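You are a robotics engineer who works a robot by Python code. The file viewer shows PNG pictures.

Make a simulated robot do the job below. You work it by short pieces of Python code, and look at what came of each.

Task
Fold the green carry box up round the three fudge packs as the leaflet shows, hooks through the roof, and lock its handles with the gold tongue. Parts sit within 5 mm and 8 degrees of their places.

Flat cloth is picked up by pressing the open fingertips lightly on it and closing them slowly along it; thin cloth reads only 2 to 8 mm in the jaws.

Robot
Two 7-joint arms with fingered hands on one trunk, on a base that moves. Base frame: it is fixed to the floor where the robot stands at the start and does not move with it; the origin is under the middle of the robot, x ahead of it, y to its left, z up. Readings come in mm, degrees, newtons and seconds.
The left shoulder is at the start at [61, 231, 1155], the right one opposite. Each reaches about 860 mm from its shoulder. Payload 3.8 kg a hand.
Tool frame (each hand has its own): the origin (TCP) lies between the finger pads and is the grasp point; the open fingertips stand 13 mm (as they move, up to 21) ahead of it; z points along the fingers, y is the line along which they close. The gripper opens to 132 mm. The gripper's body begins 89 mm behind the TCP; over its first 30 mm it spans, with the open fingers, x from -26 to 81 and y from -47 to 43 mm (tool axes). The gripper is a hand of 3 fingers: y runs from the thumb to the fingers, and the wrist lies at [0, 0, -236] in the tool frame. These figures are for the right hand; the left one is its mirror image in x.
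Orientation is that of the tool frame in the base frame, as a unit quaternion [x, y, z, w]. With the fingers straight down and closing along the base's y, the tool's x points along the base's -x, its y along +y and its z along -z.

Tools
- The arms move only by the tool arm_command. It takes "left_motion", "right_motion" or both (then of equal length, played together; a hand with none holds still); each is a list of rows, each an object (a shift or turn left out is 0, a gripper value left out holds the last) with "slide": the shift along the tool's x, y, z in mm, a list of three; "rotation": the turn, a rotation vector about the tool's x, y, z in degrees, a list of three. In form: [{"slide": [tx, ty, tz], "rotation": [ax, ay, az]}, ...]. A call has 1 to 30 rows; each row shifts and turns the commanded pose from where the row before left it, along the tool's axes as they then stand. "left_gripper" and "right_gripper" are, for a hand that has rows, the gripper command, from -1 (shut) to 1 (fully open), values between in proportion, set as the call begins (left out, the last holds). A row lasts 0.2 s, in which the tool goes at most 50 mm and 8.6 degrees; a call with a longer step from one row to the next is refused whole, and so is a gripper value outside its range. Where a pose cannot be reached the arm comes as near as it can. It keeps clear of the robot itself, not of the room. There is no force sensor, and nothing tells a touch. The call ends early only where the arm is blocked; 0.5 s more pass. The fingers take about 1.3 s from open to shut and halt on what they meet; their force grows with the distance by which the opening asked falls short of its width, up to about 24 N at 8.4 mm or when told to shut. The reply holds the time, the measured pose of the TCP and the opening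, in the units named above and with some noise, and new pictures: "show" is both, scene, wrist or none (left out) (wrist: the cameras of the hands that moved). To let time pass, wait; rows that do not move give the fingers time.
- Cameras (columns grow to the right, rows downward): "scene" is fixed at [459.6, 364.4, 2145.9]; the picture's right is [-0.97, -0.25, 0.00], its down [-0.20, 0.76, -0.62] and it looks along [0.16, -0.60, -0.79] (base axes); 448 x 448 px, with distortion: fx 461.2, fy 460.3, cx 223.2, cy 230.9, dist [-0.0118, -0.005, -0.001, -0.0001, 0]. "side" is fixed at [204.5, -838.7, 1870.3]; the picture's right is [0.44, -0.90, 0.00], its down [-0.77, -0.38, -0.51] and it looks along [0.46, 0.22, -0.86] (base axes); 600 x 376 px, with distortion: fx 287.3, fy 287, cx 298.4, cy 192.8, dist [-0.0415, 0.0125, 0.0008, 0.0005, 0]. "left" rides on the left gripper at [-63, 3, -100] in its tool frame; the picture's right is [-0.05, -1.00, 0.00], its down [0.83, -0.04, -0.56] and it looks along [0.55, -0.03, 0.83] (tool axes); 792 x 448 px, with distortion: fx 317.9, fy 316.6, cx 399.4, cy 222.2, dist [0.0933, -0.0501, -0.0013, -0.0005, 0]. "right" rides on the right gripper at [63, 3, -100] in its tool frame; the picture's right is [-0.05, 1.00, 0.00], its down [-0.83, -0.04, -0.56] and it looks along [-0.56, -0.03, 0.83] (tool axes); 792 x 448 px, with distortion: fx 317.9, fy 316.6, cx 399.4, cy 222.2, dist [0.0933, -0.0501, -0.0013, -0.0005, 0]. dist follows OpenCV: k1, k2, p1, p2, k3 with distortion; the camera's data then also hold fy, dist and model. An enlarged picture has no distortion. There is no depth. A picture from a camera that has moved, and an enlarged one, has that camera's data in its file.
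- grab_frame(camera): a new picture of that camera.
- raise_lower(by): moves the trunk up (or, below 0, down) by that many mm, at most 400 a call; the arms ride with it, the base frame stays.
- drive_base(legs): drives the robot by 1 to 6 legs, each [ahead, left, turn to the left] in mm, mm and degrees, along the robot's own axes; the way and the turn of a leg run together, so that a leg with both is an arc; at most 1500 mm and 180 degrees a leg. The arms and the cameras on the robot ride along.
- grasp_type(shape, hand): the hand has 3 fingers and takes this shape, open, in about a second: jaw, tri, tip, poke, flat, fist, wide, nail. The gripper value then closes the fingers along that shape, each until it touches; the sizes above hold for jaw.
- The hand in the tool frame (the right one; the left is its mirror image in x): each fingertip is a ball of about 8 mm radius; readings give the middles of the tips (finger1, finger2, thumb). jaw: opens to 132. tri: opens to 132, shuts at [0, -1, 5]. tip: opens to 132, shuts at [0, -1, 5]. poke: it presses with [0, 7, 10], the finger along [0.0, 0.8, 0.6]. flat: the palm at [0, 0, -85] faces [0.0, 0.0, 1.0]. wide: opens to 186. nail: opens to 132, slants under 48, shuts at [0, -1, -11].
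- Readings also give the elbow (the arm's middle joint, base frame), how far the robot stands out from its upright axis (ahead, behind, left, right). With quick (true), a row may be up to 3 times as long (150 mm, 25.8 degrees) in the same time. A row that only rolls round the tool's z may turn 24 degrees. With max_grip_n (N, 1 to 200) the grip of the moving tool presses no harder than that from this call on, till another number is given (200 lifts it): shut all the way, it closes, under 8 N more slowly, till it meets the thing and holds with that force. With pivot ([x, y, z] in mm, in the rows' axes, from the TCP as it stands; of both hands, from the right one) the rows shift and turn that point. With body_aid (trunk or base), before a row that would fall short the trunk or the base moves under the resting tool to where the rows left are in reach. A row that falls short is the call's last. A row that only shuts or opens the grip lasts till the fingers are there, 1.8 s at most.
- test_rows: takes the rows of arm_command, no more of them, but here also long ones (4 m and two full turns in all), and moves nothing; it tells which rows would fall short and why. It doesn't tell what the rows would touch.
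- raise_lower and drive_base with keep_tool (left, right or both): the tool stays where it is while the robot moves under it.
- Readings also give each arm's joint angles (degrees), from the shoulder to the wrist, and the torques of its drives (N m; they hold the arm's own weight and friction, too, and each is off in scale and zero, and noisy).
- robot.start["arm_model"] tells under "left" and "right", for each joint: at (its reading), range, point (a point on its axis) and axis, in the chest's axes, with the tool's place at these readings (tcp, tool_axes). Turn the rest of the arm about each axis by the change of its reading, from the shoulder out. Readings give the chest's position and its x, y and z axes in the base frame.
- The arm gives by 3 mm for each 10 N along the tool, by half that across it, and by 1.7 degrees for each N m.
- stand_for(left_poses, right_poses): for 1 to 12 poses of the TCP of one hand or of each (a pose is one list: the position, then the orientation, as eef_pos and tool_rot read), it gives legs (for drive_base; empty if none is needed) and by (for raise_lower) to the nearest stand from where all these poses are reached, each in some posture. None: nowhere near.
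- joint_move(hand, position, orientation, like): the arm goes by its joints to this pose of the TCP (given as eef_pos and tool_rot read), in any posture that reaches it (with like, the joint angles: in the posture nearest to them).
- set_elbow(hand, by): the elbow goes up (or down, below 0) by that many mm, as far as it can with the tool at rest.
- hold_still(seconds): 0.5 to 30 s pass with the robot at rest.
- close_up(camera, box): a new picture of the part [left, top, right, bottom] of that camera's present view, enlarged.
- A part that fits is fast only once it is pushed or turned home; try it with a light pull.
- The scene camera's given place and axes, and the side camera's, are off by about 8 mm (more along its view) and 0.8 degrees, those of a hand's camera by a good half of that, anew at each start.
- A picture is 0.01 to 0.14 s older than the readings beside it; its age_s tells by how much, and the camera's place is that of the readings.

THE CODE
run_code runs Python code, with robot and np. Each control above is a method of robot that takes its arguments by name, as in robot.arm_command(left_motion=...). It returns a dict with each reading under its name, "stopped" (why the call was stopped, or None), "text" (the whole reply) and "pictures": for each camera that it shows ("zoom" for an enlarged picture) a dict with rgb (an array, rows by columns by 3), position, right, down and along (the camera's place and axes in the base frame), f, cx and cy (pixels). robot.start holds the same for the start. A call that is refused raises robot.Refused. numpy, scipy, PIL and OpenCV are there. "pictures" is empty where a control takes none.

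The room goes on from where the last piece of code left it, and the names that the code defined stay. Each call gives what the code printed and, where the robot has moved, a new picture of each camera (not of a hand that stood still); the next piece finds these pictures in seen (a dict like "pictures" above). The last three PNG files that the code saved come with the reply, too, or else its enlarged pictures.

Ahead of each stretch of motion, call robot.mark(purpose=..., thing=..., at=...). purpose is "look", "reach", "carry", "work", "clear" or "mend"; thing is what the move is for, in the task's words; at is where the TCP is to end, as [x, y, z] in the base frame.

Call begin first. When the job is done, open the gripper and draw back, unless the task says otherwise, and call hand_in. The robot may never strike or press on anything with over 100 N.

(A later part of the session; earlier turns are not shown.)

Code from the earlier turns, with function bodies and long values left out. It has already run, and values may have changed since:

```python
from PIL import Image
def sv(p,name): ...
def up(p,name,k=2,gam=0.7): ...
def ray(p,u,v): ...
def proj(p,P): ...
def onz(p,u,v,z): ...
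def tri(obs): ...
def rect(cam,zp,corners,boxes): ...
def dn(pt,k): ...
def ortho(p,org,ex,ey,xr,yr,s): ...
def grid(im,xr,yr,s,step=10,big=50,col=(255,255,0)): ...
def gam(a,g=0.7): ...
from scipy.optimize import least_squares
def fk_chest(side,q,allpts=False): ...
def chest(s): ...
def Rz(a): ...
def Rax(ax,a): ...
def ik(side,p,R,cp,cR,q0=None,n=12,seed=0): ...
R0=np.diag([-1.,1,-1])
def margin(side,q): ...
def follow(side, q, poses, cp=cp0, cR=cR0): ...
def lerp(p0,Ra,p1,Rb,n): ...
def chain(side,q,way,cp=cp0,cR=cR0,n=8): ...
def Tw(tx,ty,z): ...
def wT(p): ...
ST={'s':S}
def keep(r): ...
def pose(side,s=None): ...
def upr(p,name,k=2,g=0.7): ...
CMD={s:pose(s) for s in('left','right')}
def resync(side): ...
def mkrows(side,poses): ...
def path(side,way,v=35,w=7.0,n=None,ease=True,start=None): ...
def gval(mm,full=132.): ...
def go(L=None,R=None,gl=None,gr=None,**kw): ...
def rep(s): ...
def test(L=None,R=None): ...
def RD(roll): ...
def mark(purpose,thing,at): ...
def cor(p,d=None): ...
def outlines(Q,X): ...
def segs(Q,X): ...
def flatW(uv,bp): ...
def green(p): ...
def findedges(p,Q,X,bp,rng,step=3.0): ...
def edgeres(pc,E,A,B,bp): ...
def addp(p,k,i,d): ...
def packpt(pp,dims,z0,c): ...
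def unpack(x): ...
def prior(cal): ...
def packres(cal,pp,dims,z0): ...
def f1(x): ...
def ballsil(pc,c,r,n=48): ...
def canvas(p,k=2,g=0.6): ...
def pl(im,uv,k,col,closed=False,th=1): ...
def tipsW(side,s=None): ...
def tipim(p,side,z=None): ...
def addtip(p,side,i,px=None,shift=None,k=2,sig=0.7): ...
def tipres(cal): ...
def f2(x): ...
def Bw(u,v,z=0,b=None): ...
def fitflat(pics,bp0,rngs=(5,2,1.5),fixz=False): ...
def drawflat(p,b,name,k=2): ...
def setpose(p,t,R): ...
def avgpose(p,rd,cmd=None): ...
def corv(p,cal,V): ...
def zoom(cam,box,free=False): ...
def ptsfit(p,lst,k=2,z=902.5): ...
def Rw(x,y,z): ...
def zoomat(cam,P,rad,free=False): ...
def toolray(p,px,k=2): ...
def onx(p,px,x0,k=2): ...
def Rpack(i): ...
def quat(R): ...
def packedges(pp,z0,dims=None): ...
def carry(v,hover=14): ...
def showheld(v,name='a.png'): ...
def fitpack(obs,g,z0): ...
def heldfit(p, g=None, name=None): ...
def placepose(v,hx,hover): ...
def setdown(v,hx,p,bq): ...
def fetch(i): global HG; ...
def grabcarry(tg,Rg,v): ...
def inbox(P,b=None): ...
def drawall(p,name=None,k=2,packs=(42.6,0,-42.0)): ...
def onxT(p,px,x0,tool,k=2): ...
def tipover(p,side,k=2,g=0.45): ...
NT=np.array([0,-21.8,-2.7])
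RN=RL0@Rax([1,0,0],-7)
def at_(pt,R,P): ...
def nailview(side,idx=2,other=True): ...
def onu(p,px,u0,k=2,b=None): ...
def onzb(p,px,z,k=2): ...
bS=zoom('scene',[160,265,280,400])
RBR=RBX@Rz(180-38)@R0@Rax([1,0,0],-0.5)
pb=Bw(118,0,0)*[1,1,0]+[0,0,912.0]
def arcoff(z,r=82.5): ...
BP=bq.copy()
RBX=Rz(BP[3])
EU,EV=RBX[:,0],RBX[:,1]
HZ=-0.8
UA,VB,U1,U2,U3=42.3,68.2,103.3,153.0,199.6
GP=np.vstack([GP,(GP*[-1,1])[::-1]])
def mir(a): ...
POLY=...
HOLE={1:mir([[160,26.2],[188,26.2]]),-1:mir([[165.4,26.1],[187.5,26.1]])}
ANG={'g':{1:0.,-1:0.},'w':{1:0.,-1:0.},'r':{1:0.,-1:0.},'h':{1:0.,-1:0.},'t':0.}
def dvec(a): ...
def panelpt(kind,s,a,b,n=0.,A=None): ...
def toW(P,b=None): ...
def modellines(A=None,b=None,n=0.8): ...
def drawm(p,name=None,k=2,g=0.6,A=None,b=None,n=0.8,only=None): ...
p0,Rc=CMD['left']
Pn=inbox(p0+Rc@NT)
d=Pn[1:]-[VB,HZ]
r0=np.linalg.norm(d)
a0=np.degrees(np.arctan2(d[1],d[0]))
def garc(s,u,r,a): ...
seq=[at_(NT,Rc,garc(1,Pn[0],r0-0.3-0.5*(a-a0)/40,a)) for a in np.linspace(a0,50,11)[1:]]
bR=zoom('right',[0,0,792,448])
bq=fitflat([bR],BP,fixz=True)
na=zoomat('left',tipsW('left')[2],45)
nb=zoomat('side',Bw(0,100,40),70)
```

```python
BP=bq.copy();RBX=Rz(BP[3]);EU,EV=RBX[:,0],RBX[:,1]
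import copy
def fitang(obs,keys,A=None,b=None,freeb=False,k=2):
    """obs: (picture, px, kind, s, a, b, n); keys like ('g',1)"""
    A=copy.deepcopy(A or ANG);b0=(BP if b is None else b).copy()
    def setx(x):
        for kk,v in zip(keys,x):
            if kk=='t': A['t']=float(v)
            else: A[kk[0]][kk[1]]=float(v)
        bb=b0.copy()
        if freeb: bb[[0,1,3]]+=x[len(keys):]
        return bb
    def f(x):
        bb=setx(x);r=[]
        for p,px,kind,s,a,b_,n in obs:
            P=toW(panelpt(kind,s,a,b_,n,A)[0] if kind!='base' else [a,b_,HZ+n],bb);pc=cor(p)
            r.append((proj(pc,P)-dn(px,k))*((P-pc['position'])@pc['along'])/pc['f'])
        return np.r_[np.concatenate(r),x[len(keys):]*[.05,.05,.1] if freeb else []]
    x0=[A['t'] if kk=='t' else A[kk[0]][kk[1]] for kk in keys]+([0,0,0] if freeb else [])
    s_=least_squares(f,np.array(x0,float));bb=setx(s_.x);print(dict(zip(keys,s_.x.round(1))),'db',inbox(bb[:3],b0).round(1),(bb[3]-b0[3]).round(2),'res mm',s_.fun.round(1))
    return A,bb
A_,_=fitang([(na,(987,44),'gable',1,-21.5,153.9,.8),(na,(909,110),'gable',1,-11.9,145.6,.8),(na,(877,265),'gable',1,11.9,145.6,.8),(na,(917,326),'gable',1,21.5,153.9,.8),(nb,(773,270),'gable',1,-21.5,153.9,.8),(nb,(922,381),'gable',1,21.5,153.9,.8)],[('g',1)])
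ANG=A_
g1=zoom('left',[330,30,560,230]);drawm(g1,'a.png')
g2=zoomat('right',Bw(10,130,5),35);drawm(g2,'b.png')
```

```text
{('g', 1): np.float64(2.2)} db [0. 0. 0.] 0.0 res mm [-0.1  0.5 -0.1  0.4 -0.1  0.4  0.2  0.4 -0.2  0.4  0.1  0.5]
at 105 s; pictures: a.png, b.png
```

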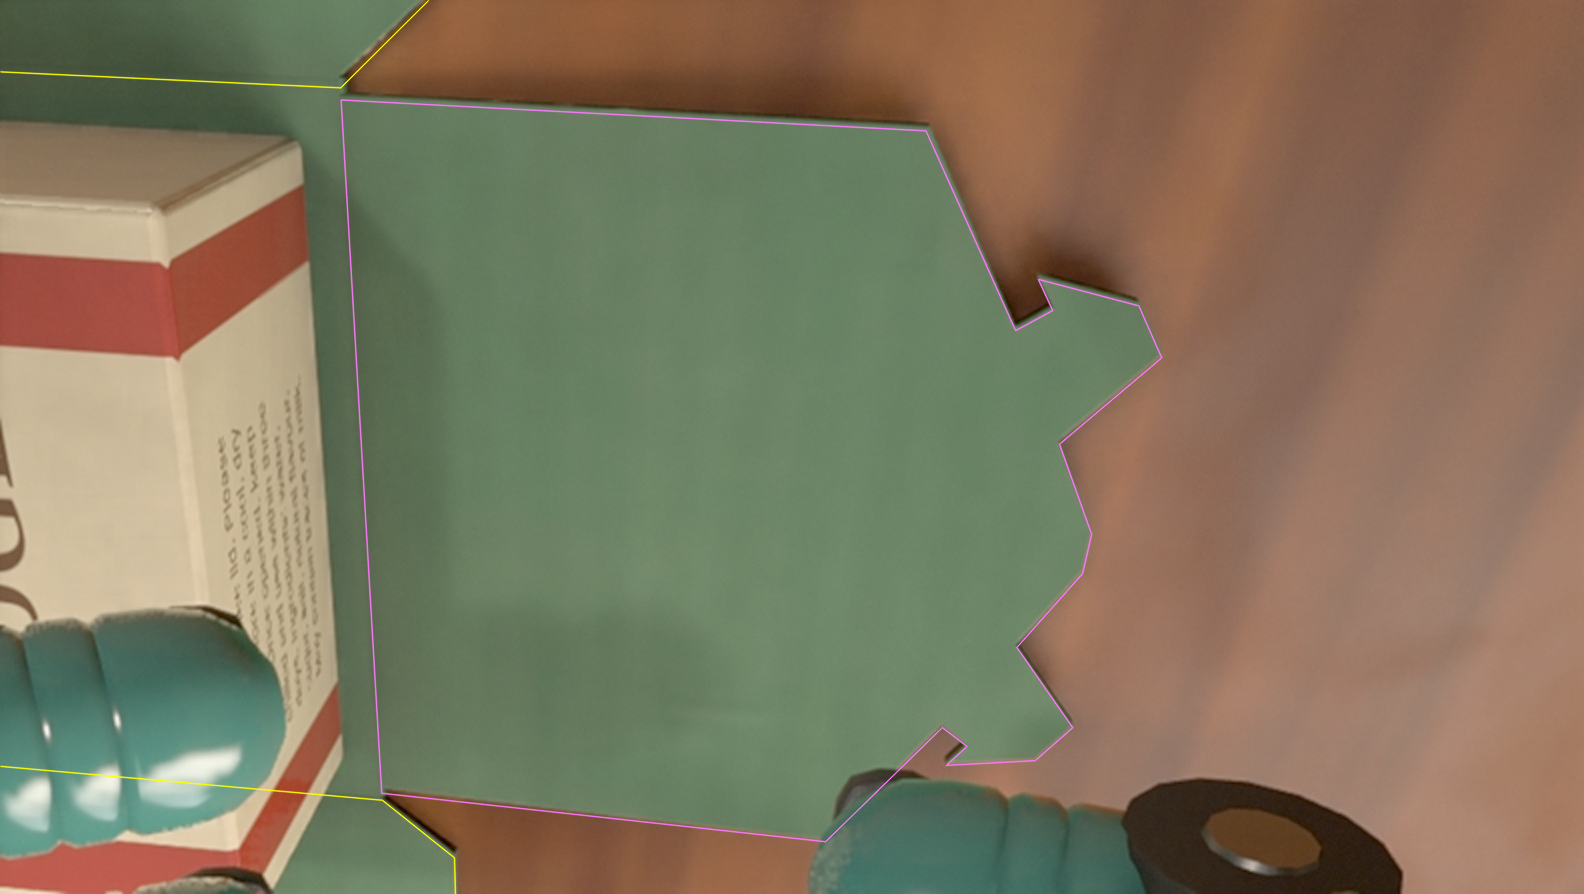

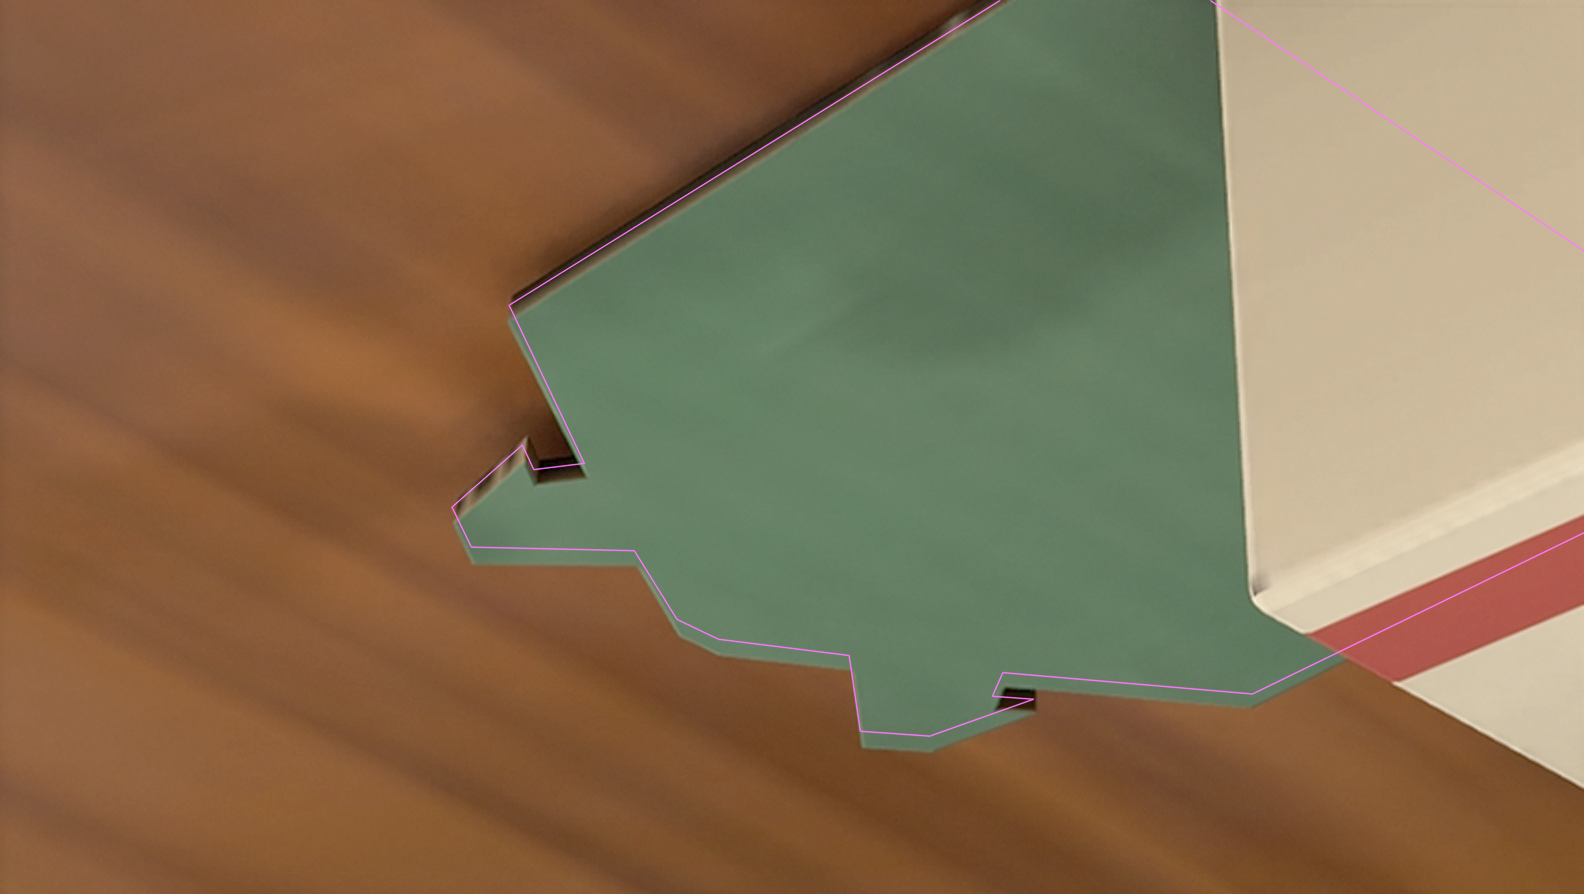

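```python
BT=np.array([0,-27.3,-11.8])   # thumb ball at opening 38 (left)
RN=RBX@Rz(180)@R0@Rax([1,0,0],-7)
OFF=np.array([7.8,3.3])
def ballpose(s,a,pre,R,bt,u=0.,off=OFF,r=82.8):
    d,m=dvec(a);q=np.array([VB,HZ])+(r-pre)*d+0.8*m+off
    return at_(bt,R,toW([u,s*q[0],q[1]]))
pr,Rr=CMD['right']
mark('mend','far gable of the green carry box',ballpose(1,2.5,0,RN,BT)[0])
w0=at_(BT,RN,toW([1.0,166,30]));w1=at_(BT,RN,toW([1.0,164,7.0]))
Lp=path('left',[w0,w1],v=14)
r=go(L=Lp,R=[(pr-[0,0,1.5],Rr)])
seq=[at_(BT,RN,toW([1.0,v,7.0])) for v in(161,158,155.6)]+[ballpose(1,a,3.3+0.02*a,RN,BT,1.0) for a in(4,6.5,10,14,18.5,23,28,32)]
mark('work','far gable of the green carry box',seq[-1][0])
r=go(L=seq)
ANG['g'][1]=32
bR=zoom('right',[0,0,792,448]);bq=fitflat([bR],BP,fixz=True);print(inbox(bq[:3]))
na=zoomat('left',tipsW('left')[2],35);drawm(na,'a.png',b=bq)
```

```text
left t 106.9 T [250.8  70.4 901.4] err [0.6 0.8 0.1] roterr [ 0.1  0.2 -0. ] w 37.7 tips [[-12.2, 27.2, -9.9], [11.6, 26.8, -9.8], [-0.3, -28.2, -11.3]]
   q [125.6, 25.2, -108.9, 63.8, -52.4, 73.9, 54.3] tau [15.85, 8.87, 3.95, -2.83, 0.07, -0.1, -0.01] chest [252.0, -106.7, 1130.4]
right t 106.9 T [128.4 -59.2 913. ] err [-0.  -1.   2.5] roterr [-0.2 -0.2 -0.3] w 131.8 tips [[12.4, 73.1, 5.0], [-11.2, 73.5, 5.1], [-0.3, -75.4, 3.3]]
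   q [113.5, 66.7, -89.3, 123.3, -81.9, 75.8, 117.5] tau [10.9, 1.66, 3.8, -0.88, 0.01, -0.12, -0.05] chest [252.0, -106.7, 1130.4]
left t 109.5 T [229.8  68.8 939.5] err [1.2 1.1 0.2] roterr [ 0.   0.1 -0. ] w 38.0 tips [[-12.2, 27.2, -9.9], [11.6, 26.8, -9.8], [-0.3, -28.2, -11.3]]
   q [130.1, 28.9, -107.6, 70.8, -51.4, 75.0, 58.1] tau [14.66, 6.75, 4.34, -1.65, 0.78, 0.64, 0.04] chest [252.2, -106.8, 1130.4]
fit [ 607.22 -227.02  902.7  -103.67] T [114.43  58.42 902.7 ] n [245] rms 0.55
[ 0.11 -0.69 -0.  ]
at 109 s; pictures: scene, left, side, a.png
```

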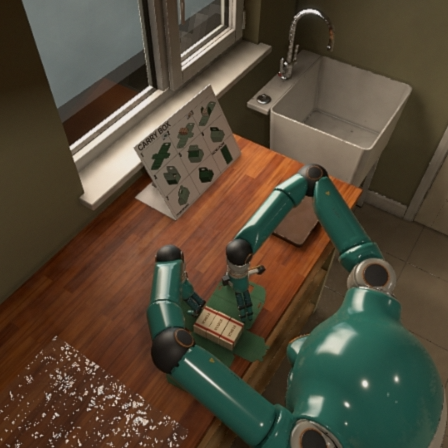

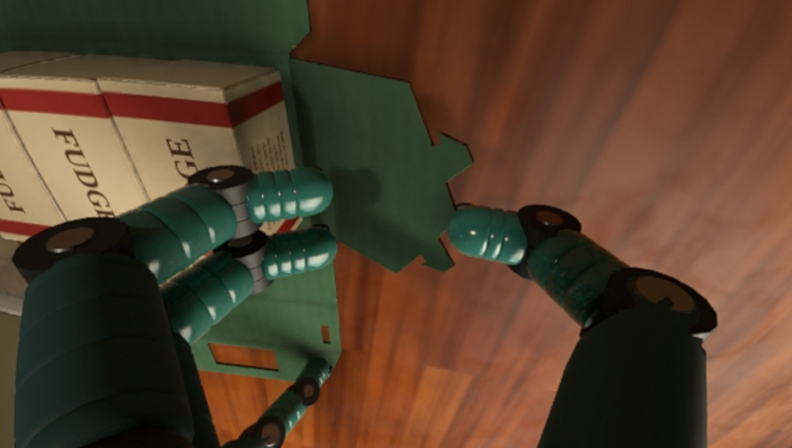

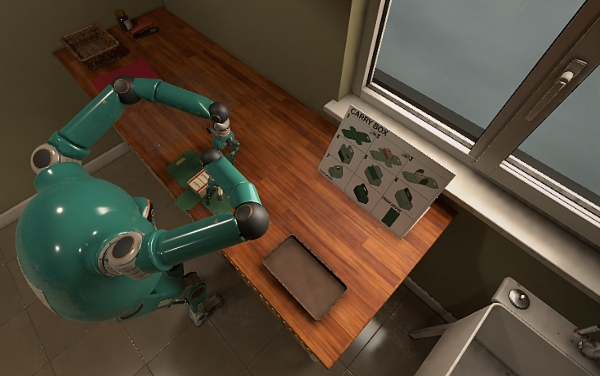

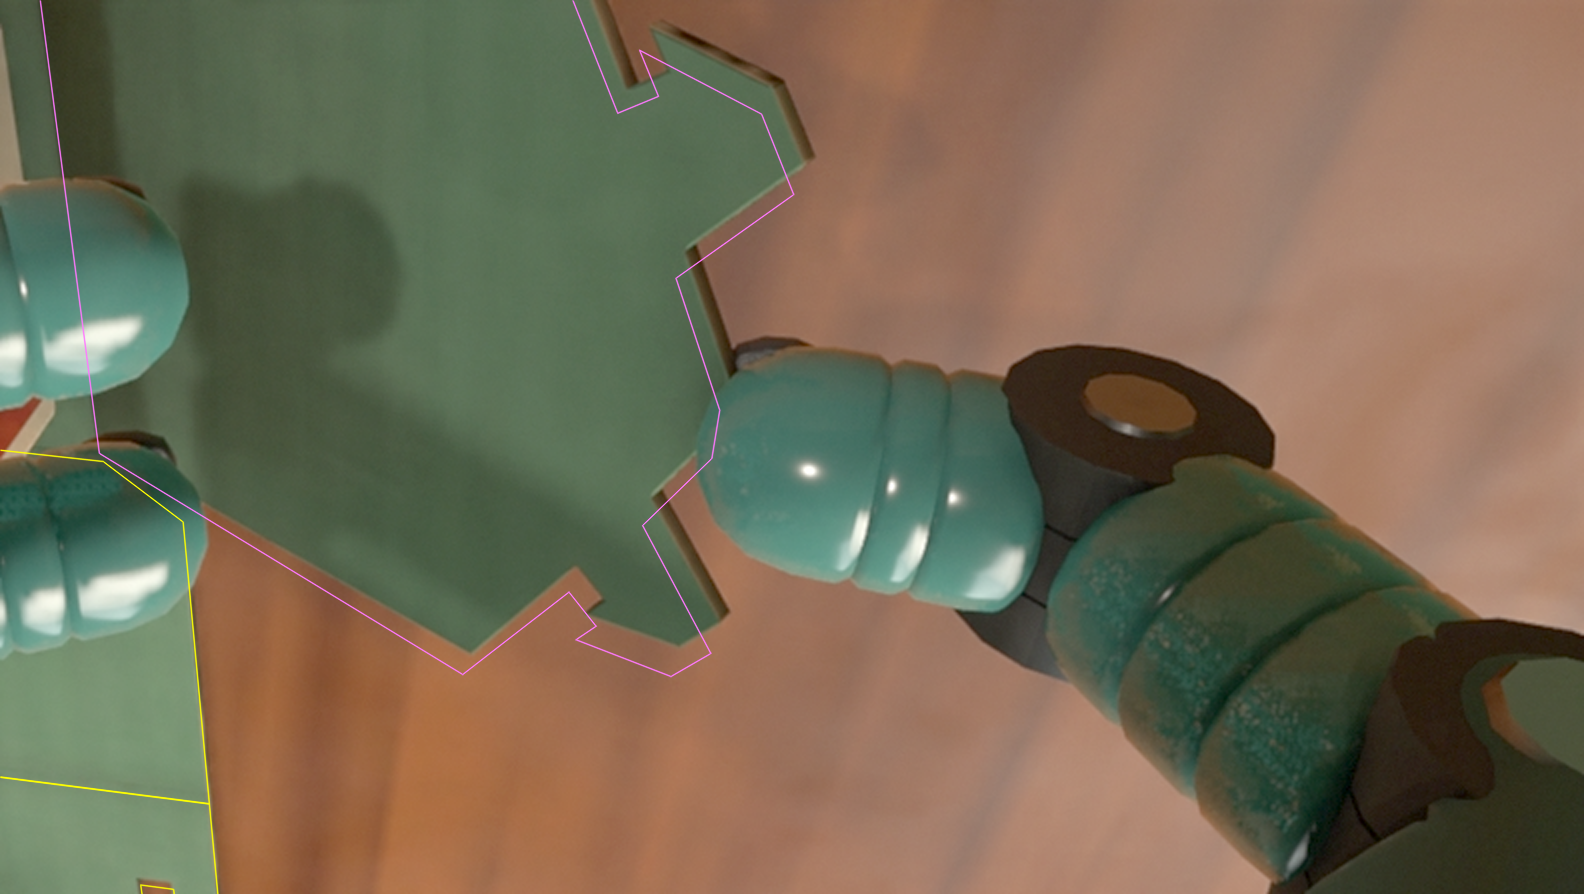

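```python
BP=bq.copy();RBX=Rz(BP[3]);EU,EV=RBX[:,0],RBX[:,1]
ANG,_=fitang([(na,(805,163),'gable',1,-21.5,153.9,.8),(na,(685,248),'gable',1,-11.9,145.6,.8),(na,(652,495),'gable',1,11.9,145.6,.8),(na,(722,618),'gable',1,21.5,153.9,.8),(na,(470,653),'gable',1,41.2,127,.8)],[('g',1)])
a0=ANG['g'][1];cb=inbox(CMD['left'][0]+RN@BT);d,m=dvec(a0);tip=np.array([VB,HZ])+82.8*d+0.8*m
print('cmd ball',cb,'tip',tip,'off+pre',cb[1:]-tip+3.8*d)
off1=cb[1:]-tip+3.8*d
def spiral(a,off,pre,a1=58,a2=88,r2=72):
    d,m=dvec(a);e=np.array([VB,HZ])+(82.8-pre)*d+0.8*m+off;bk=np.array([VB,HZ])+r2*d-9.3*m
    t=np.clip((a-a1)/(a2-a1),0,1);t=t*t*(3-2*t);return e*(1-t)+bk*t
seq=[at_(BT,RN,toW([1.0,*spiral(a,off1,3.8)])) for a in np.r_[np.linspace(a0,92,15)[1:],95,96]]
print([spiral(a,off1,3.8).round(0) for a in(40,50,60,70,80,90,96)])
mark('work','far gable of the green carry box',seq[-1][0])
r=go(L=seq)
ANG['g'][1]=96
bR=zoom('right',[0,0,792,448]);bq=fitflat([bR],BP,fixz=True);print(inbox(bq[:3]))
na=zoomat('left',tipsW('left')[2],50);drawm(na,'a.png',b=bq)
```

```text
{('g', 1): np.float64(29.6)} db [0. 0. 0.] 0.0 res mm [0.9 1.1 1.  1.2 0.9 1.1 0.9 1.2 0.8 0.9]
cmd ball [  1.49 143.14  44.97] tip [139.83  40.74] off+pre [6.61 6.1 ]
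[array([135.,  57.]), array([125.,  66.]), array([114.,  74.]), array([101.,  74.]), array([89., 71.]), array([78., 71.]), array([70., 72.])]
left t 113.0 T [156.1  63.8 966.3] err [0.4 2.4 0.2] roterr [ 0.1 -0.1 -0.1] w 38.1 tips [[-12.2, 27.2, -9.9], [11.6, 26.8, -9.8], [-0.5, -28.0, -11.4]]
   q [138.3, 35.1, -107.8, 90.9, -50.0, 69.5, 69.5] tau [14.35, 8.03, 4.55, -2.76, 0.27, 0.05, -0.05] chest [252.6, -106.7, 1128.3]
fit [ 606.86 -226.97  902.7  -103.55] T [114.08  58.35 902.7 ] n [245] rms 0.58
[ 0.03 -0.36 -0.  ]
at 113 s; pictures: scene, left, side, a.png
```

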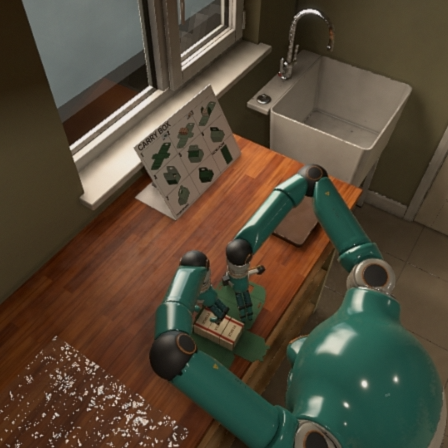

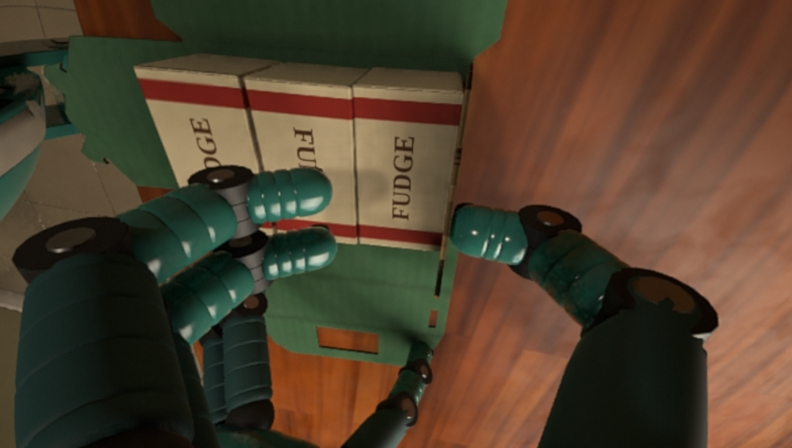

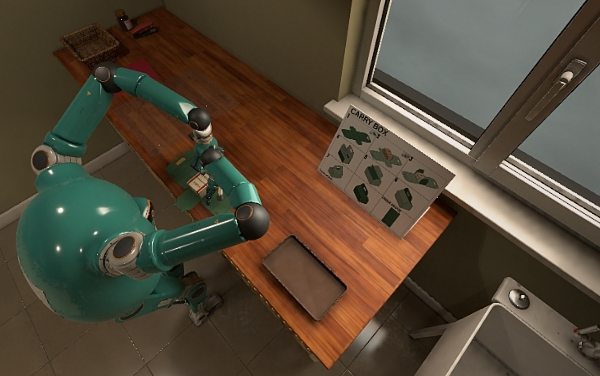

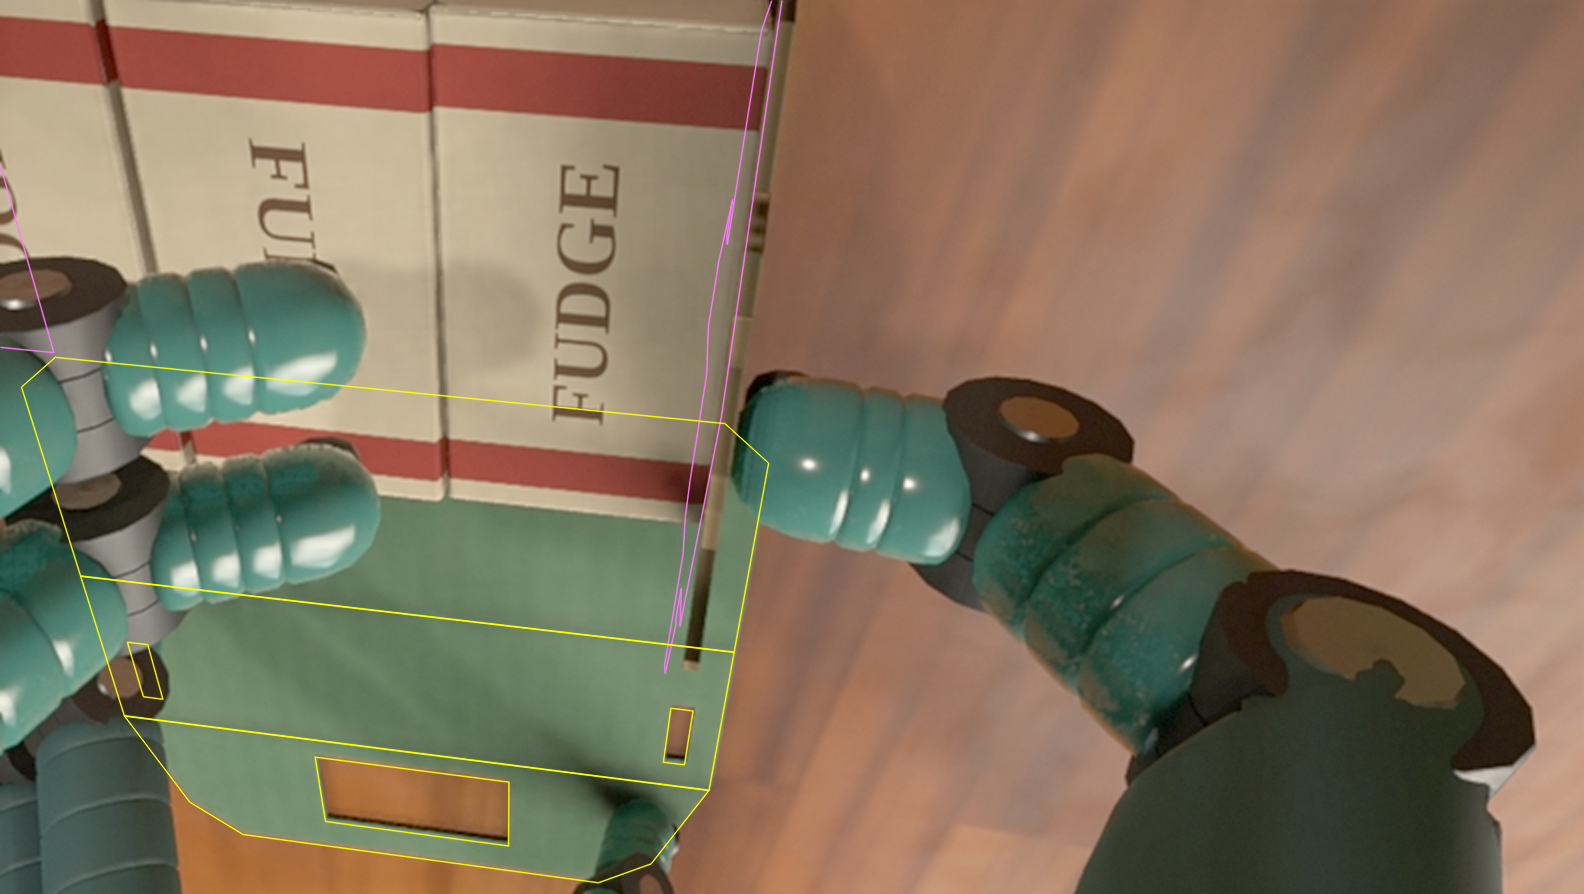

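```python
BP=bq.copy();RBX=Rz(BP[3]);EU,EV=RBX[:,0],RBX[:,1]
BF=np.array([0,26.9,-10.0])  # midway between the two finger balls, opening 38 (left)
RN2=RBX@Rz(180)@R0@Rax([1,0,0],13.5)
RM=RBX@Rz(180)@R0
way=[at_(BT,RN,toW([1,88,74])),at_(BT,RN,toW([1,92,104])),at_(BF,RM,toW([0,-70,95])),at_(BF,RN2,toW([0,-160,35])),at_(BF,RN2,toW([0,-163,-1.5]))]
Lp=path('left',way,v=24,w=4)
test(L=Lp)
mark('reach','near gable of the green carry box',way[-1][0])
r=go(L=Lp)
print([inbox(x).round(1) for x in tipsW('left')])
ANG['g'][1]=80
na=zoomat('left',tipsW('left')[:2].mean(0),30);drawm(na,'a.png')
nb=zoomat('side',Bw(0,80,40),70);drawm(nb,'b.png')
nc=zoomat('scene',Bw(0,80,40),70);drawm(nc,'c.png',3)
```

```text
left hand would fall short: row 13, 14, 15 (row 13: the arm would meet the robot's body; short by 9.0 mm and 1.0 degrees; the last pose is in reach with the trunk moved by -50.0 mm; with body_aid the robot looks for a place from which the rows are in reach)
left fingertips at the last pose, as now bent (base frame): [[452.0, -175.0, 901.0], [447.0, -199.0, 901.0], [502.0, -200.0, 916.0]]
left t 116.1 T [-15.9  47.7 933.2] err [ 3.9  2.1 35.4] roterr [ 0.1  0.7 -0.2] w 38.0 tips [[-12.2, 27.2, -9.9], [11.6, 26.8, -9.8], [-0.6, -28.7, -11.2]]
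   q [152.0, 28.0, -101.8, 133.7, -80.9, 55.2, 131.1] tau [8.94, 7.94, 3.08, -2.53, 0.06, 0.01, -0.08] chest [254.2, -107.1, 1125.5]
[array([ -14.1, -159.1,   34.2]), array([   9.7, -158.8,   34.1]), array([  -2.2, -104.9,   47.8])]
at 116 s; pictures: scene, left, side, a.png, b.png, c.png
```

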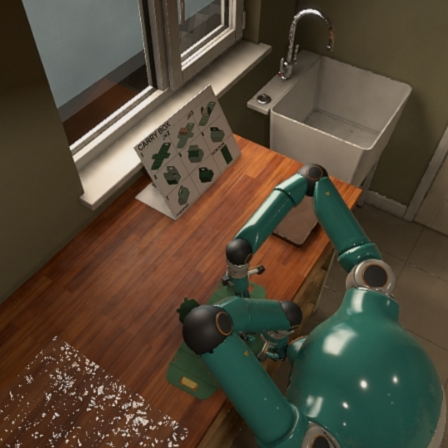

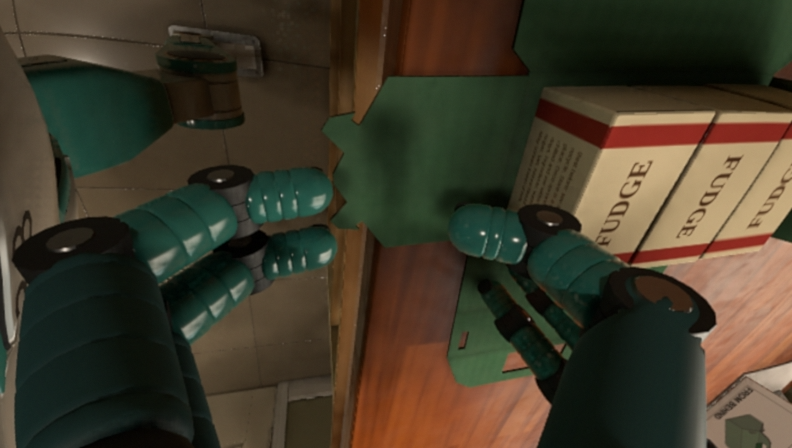

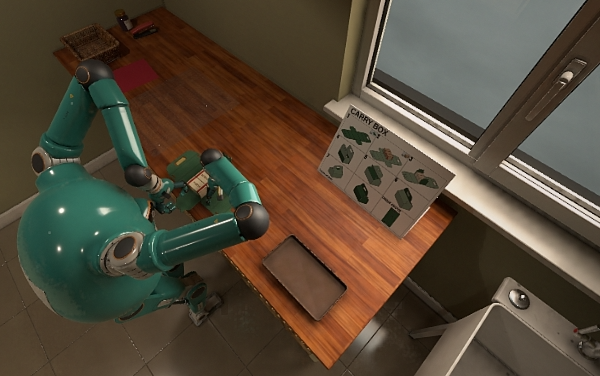

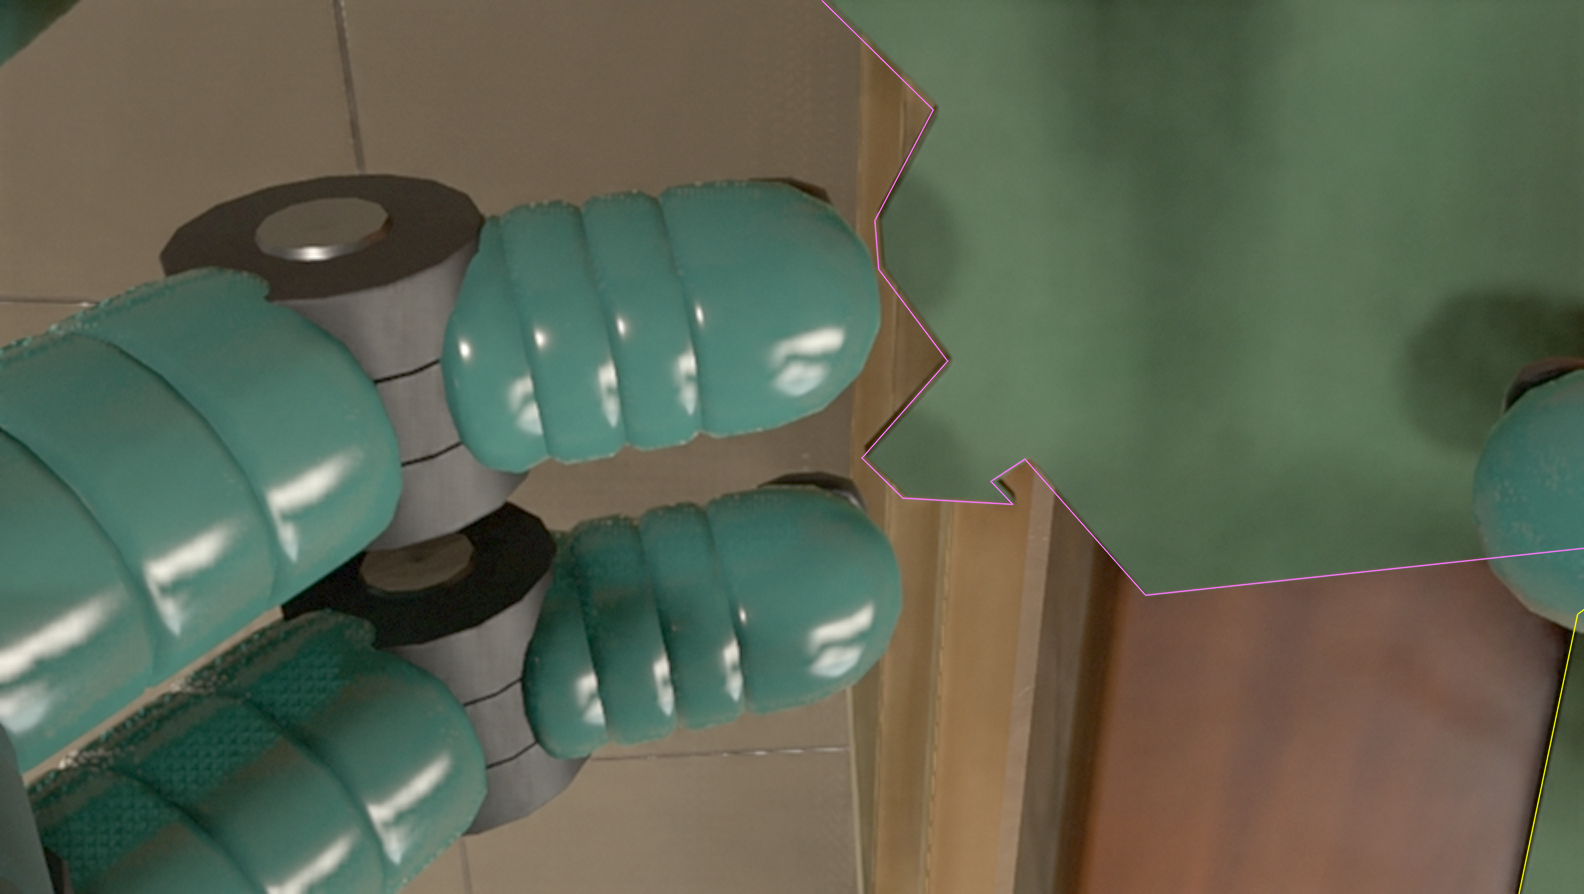

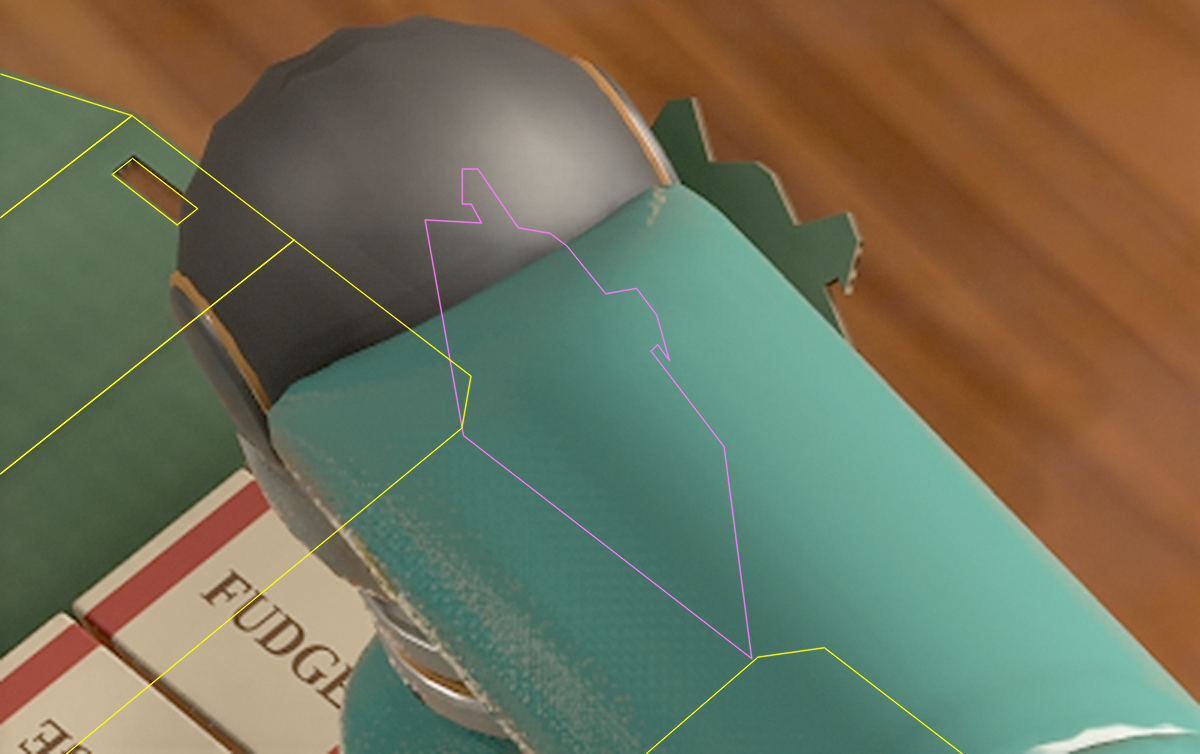

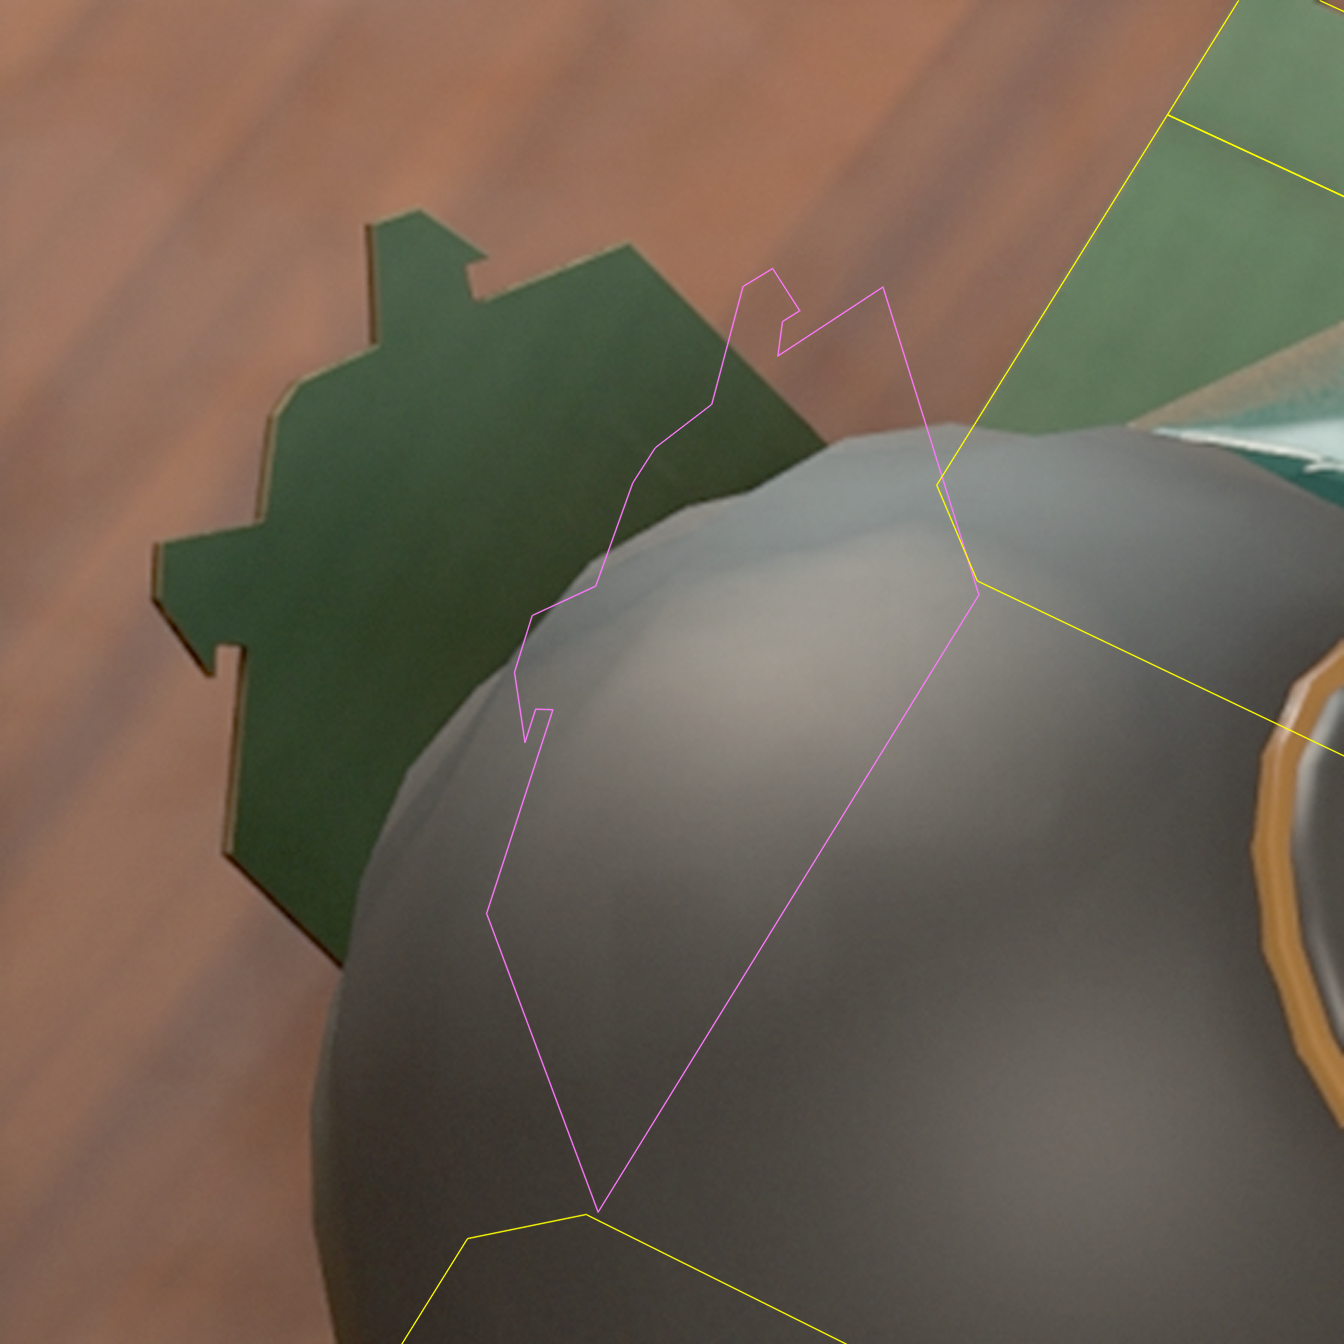

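```python
print(r['text'][-700:])
ANG['g'][1]=50
ANG,_=fitang([(nc,(373,227),'gable',1,21.5,153.9,.8),(nc,(629,245),'gable',1,41.2,127,.8),(nc,(161,546),'gable',1,-21.5,153.9,.8),(nc,(233,855),'gable',1,-41.2,127,.8)],[('g',1)],k=3)
z=robot.test_rows(left_motion=[{'slide':[0,0,0],'rotation':[0,0,0]}]);print(z['text'],z.keys())
print(tipsW('left').round(1), [ (Lp[12][0]+Lp[12][1]@np.array(t)).round(1) for t in ST['s']['left_fingertips']],[ (Lp[13][0]+Lp[13][1]@np.array(t)).round(1) for t in ST['s']['left_fingertips']])
```

```text
ef_pos: [583.6, -342.4, 914.4]
right_tool_rot: [-0.315, 0.949, 0.004, -0.001]
right_gripper_width: 130.9
right_shape: jaw
right_fingertips: [[12.4, 73.1, 5.0], [-11.2, 74.0, 5.6], [-0.6, -75.2, 3.9]]
right_joint angles: [115.7, 67.3, -90.1, 123.6, -80.8, 75.5, 117.3]
right_joint torques: [10.93, 1.68, 4.05, -0.79, 0.08, -0.16, -0.05]
right_elbow: [433.0, -593.7, 1221.8]
left joints allow a turn about the tool's z of: [170.0, -50.0]
trunk travel left (down, up): [-425.0, 57.0]
robot x, y, heading: [231.1, -102.1, -14.9]
stands out: [475.0, 280.0, 297.0, 494.0]
chest position: [254.2, -107.1, 1125.5]
chest axes: [[0.9056, -0.2421, -0.3481], [0.2582, 0.9661, -0.0001], [0.3363, -0.0898, 0.9375]]
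{('g', 1): np.float64(45.2)} db [0. 0. 0.] 0.0 res mm [-0.  -0.9  0.1 -0.5 -0.1 -0.8 -0.2 -0. ]
every row is in reach
left fingertips at the last pose, as now bent (base frame): [[456.0, -176.0, 936.0], [450.0, -199.0, 936.0], [506.0, -200.0, 950.0]] dict_keys(['stopped', 'text', 'every row is in reach', 'left fingertips at the last pose, as now bent (base frame)', 'pictures'])
[[ 455.5 -176.   936.9]
 [ 450.2 -199.2  936.8]
 [ 505.4 -200.2  950.5]] [array([ 452.5, -177.2,  927.4]), array([ 447.3, -200.4,  927.4]), array([ 502.3, -201.1,  941.7])] [array([ 451.2, -176.9,  909.8]), array([ 446. , -200.1,  909.8]), array([ 501. , -200.8,  924.1])]
at 116 s; pictures: scene, side
```

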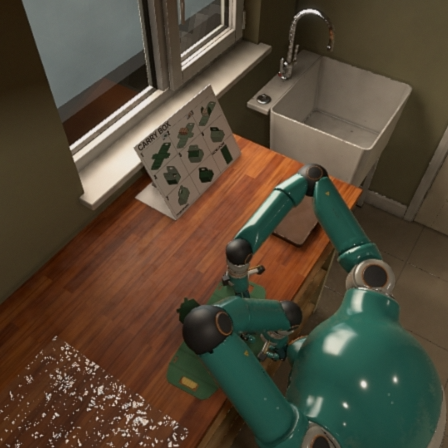

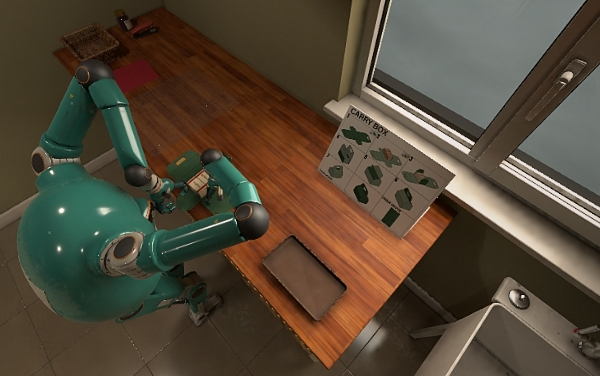

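```python
resync('left')
def test(L=None,R=None,quiet=False):
    ok=True
    n=max(len(L or []),len(R or []))
    a={}
    def thin(Xs):
        Xs=list(Xs)+[Xs[-1]]*(n-len(Xs))
        return Xs if n<=30 else [Xs[i] for i in np.unique(np.linspace(0,n-1,30).round().astype(int))]
    if L: a['left_motion']=mkrows('left',thin(L))
    if R: a['right_motion']=mkrows('right',thin(R))
    t=robot.test_rows(**a)['text'];ok='fall short' not in t
    if not(ok and quiet): print(t.split('\n')[0] if ok else t)
    return ok
_go=go
def go(L=None,R=None,**kw):
    if not test(L,R,True): raise RuntimeError('rows out of reach, nothing moved')
    r=_go(L,R,**kw)
    for s,X_ in(('left',L),('right',R)):
        if X_ and np.linalg.norm(pose(s)[0]-CMD[s][0])>8: print('!! off by more than 8 mm:',s,r['text'][-300:])
    return r
for tilt,side_,zz in((7,0,3.0),(9,0,1.5),(11,0,0),(11,10,0),(13,15,-1),(13,-10,-1)):
    Rt=RBX@Rax([0,1,0],-side_)@Rz(180)@R0@Rax([1,0,0],tilt)
    print(tilt,side_,inbox(toW([0,0,0])+Rt@[0,0,-236]).round(0),end=' ');test(L=path('left',[at_(BF,Rt,toW([0,-160,zz]))],n=4))
```

```text
7 0 [ -0. -29. 234.] every row is in reach
9 0 [ -0. -37. 233.] every row is in reach
11 0 [ -0. -45. 232.] left hand would fall short: row 1, 2, 3, 4 (row 1: the arm would meet the robot's body; short by 9.0 mm and 0.0 degrees; another posture of the arm reaches the last pose; with body_aid the robot looks for a place from which the rows are in reach)
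left fingertips at the last pose, as now bent (base frame): [[454.0, -178.0, 902.0], [448.0, -201.0, 902.0], [505.0, -202.0, 914.0]]
11 10 [-40. -45. 228.] left hand would fall short: row 1, 2, 3, 4 (row 1: the arm would meet the robot's body; short by 9.0 mm and 3.0 degrees; another posture of the arm reaches the last pose; with body_aid the robot looks for a place from which the rows are in reach)
left fingertips at the last pose, as now bent (base frame): [[454.0, -178.0, 900.0], [448.0, -201.0, 904.0], [505.0, -200.0, 914.0]]
13 15 [-60. -53. 222.] left hand would fall short: row 1, 2, 3, 4 (row 1: the arm would meet the robot's body; short by 9.0 mm and 4.0 degrees; another posture of the arm reaches the last pose; with body_aid the robot looks for a place from which the rows are in reach)
left fingertips at the last pose, as now bent (base frame): [[454.0, -178.0, 898.0], [449.0, -200.0, 904.0], [505.0, -198.0, 914.0]]
13 -10 [ 40. -53. 226.] left hand would fall short: row 1, 2, 3, 4 (row 1: the arm would meet the robot's body; short by 9.0 mm and 2.0 degrees; another posture of the arm reaches the last pose; with body_aid the robot looks for a place from which the rows are in reach)
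left fingertips at the last pose, as now bent (base frame): [[454.0, -178.0, 903.0], [449.0, -201.0, 899.0], [504.0, -204.0, 914.0]]
at 116 s; pictures: scene, side
```

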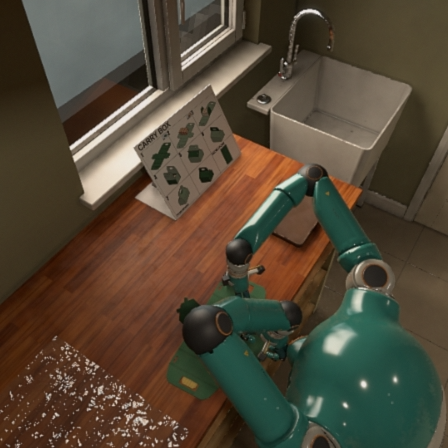

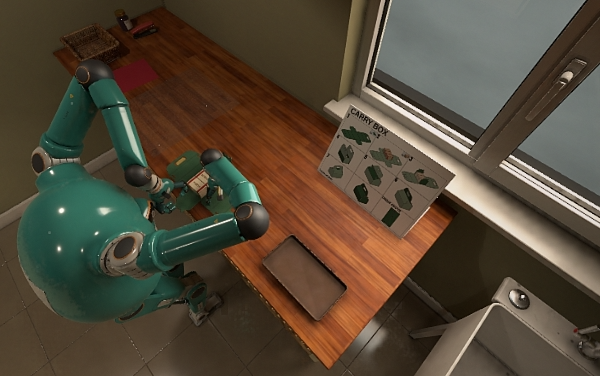

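```python
def RNt(t): return RBX@Rz(180)@R0@Rax([1,0,0],t)
def sp2(a,off,pre,r1,a1=58,a2=88,r2=66):
    d,m=dvec(a);e=np.array([VB,HZ])+(r1-pre)*d+0.8*m+np.asarray(off);bk=np.array([VB,HZ])+r2*d-9.3*m
    t=np.clip((a-a1)/(a2-a1),0,1);t=t*t*(3-2*t);return e*(1-t)+bk*t
def nearpose(a,pre=2.6,off=(6.8,1.5)):
    q=sp2(a,off,pre,80.8);return at_(BF,RNt(max(0,8.5-a*0.3)),toW([0,-q[0],q[1]]))
Lp=path('left',[at_(BF,RNt(8.5),toW([0,-160,12])),at_(BF,RNt(8.5),toW([0,-159.5,1.5]))],n=4)+[at_(BF,RNt(8.5),toW([0,-156,1.5]))]+[nearpose(a) for a in(0,1.5,4,7.5,11.5,16,21,26,30)]
mark('work','near gable of the green carry box',Lp[-1][0])
r=go(L=Lp)
ANG['g'][-1]=30
bR=zoom('right',[0,0,792,448]);bq=fitflat([bR],BP,fixz=True);print(inbox(bq[:3]))
na=zoomat('left',tipsW('left')[:2].mean(0),35);drawm(na,'a.png',b=bq)
```

```text
left t 119.4 T [ -0.6  47.7 932.3] err [ 0.3  0.3 -0.9] roterr [ 0.2 -0.1 -0.1] w 38.2 tips [[-12.2, 27.2, -9.9], [11.1, 28.0, -10.9], [-0.4, -28.2, -11.9]]
   q [142.6, 34.4, -100.2, 125.6, -69.0, 57.6, 111.1] tau [11.42, 6.56, 3.74, -2.67, -0.16, 0.12, 0.03] chest [254.2, -107.1, 1125.6]
fit [ 607.44 -227.1   902.7  -103.61] T [114.66  58.42 902.7 ] n [182] rms 0.74
[-0.01  0.59  0.  ]
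at 119 s; pictures: scene, left, side, a.png
```

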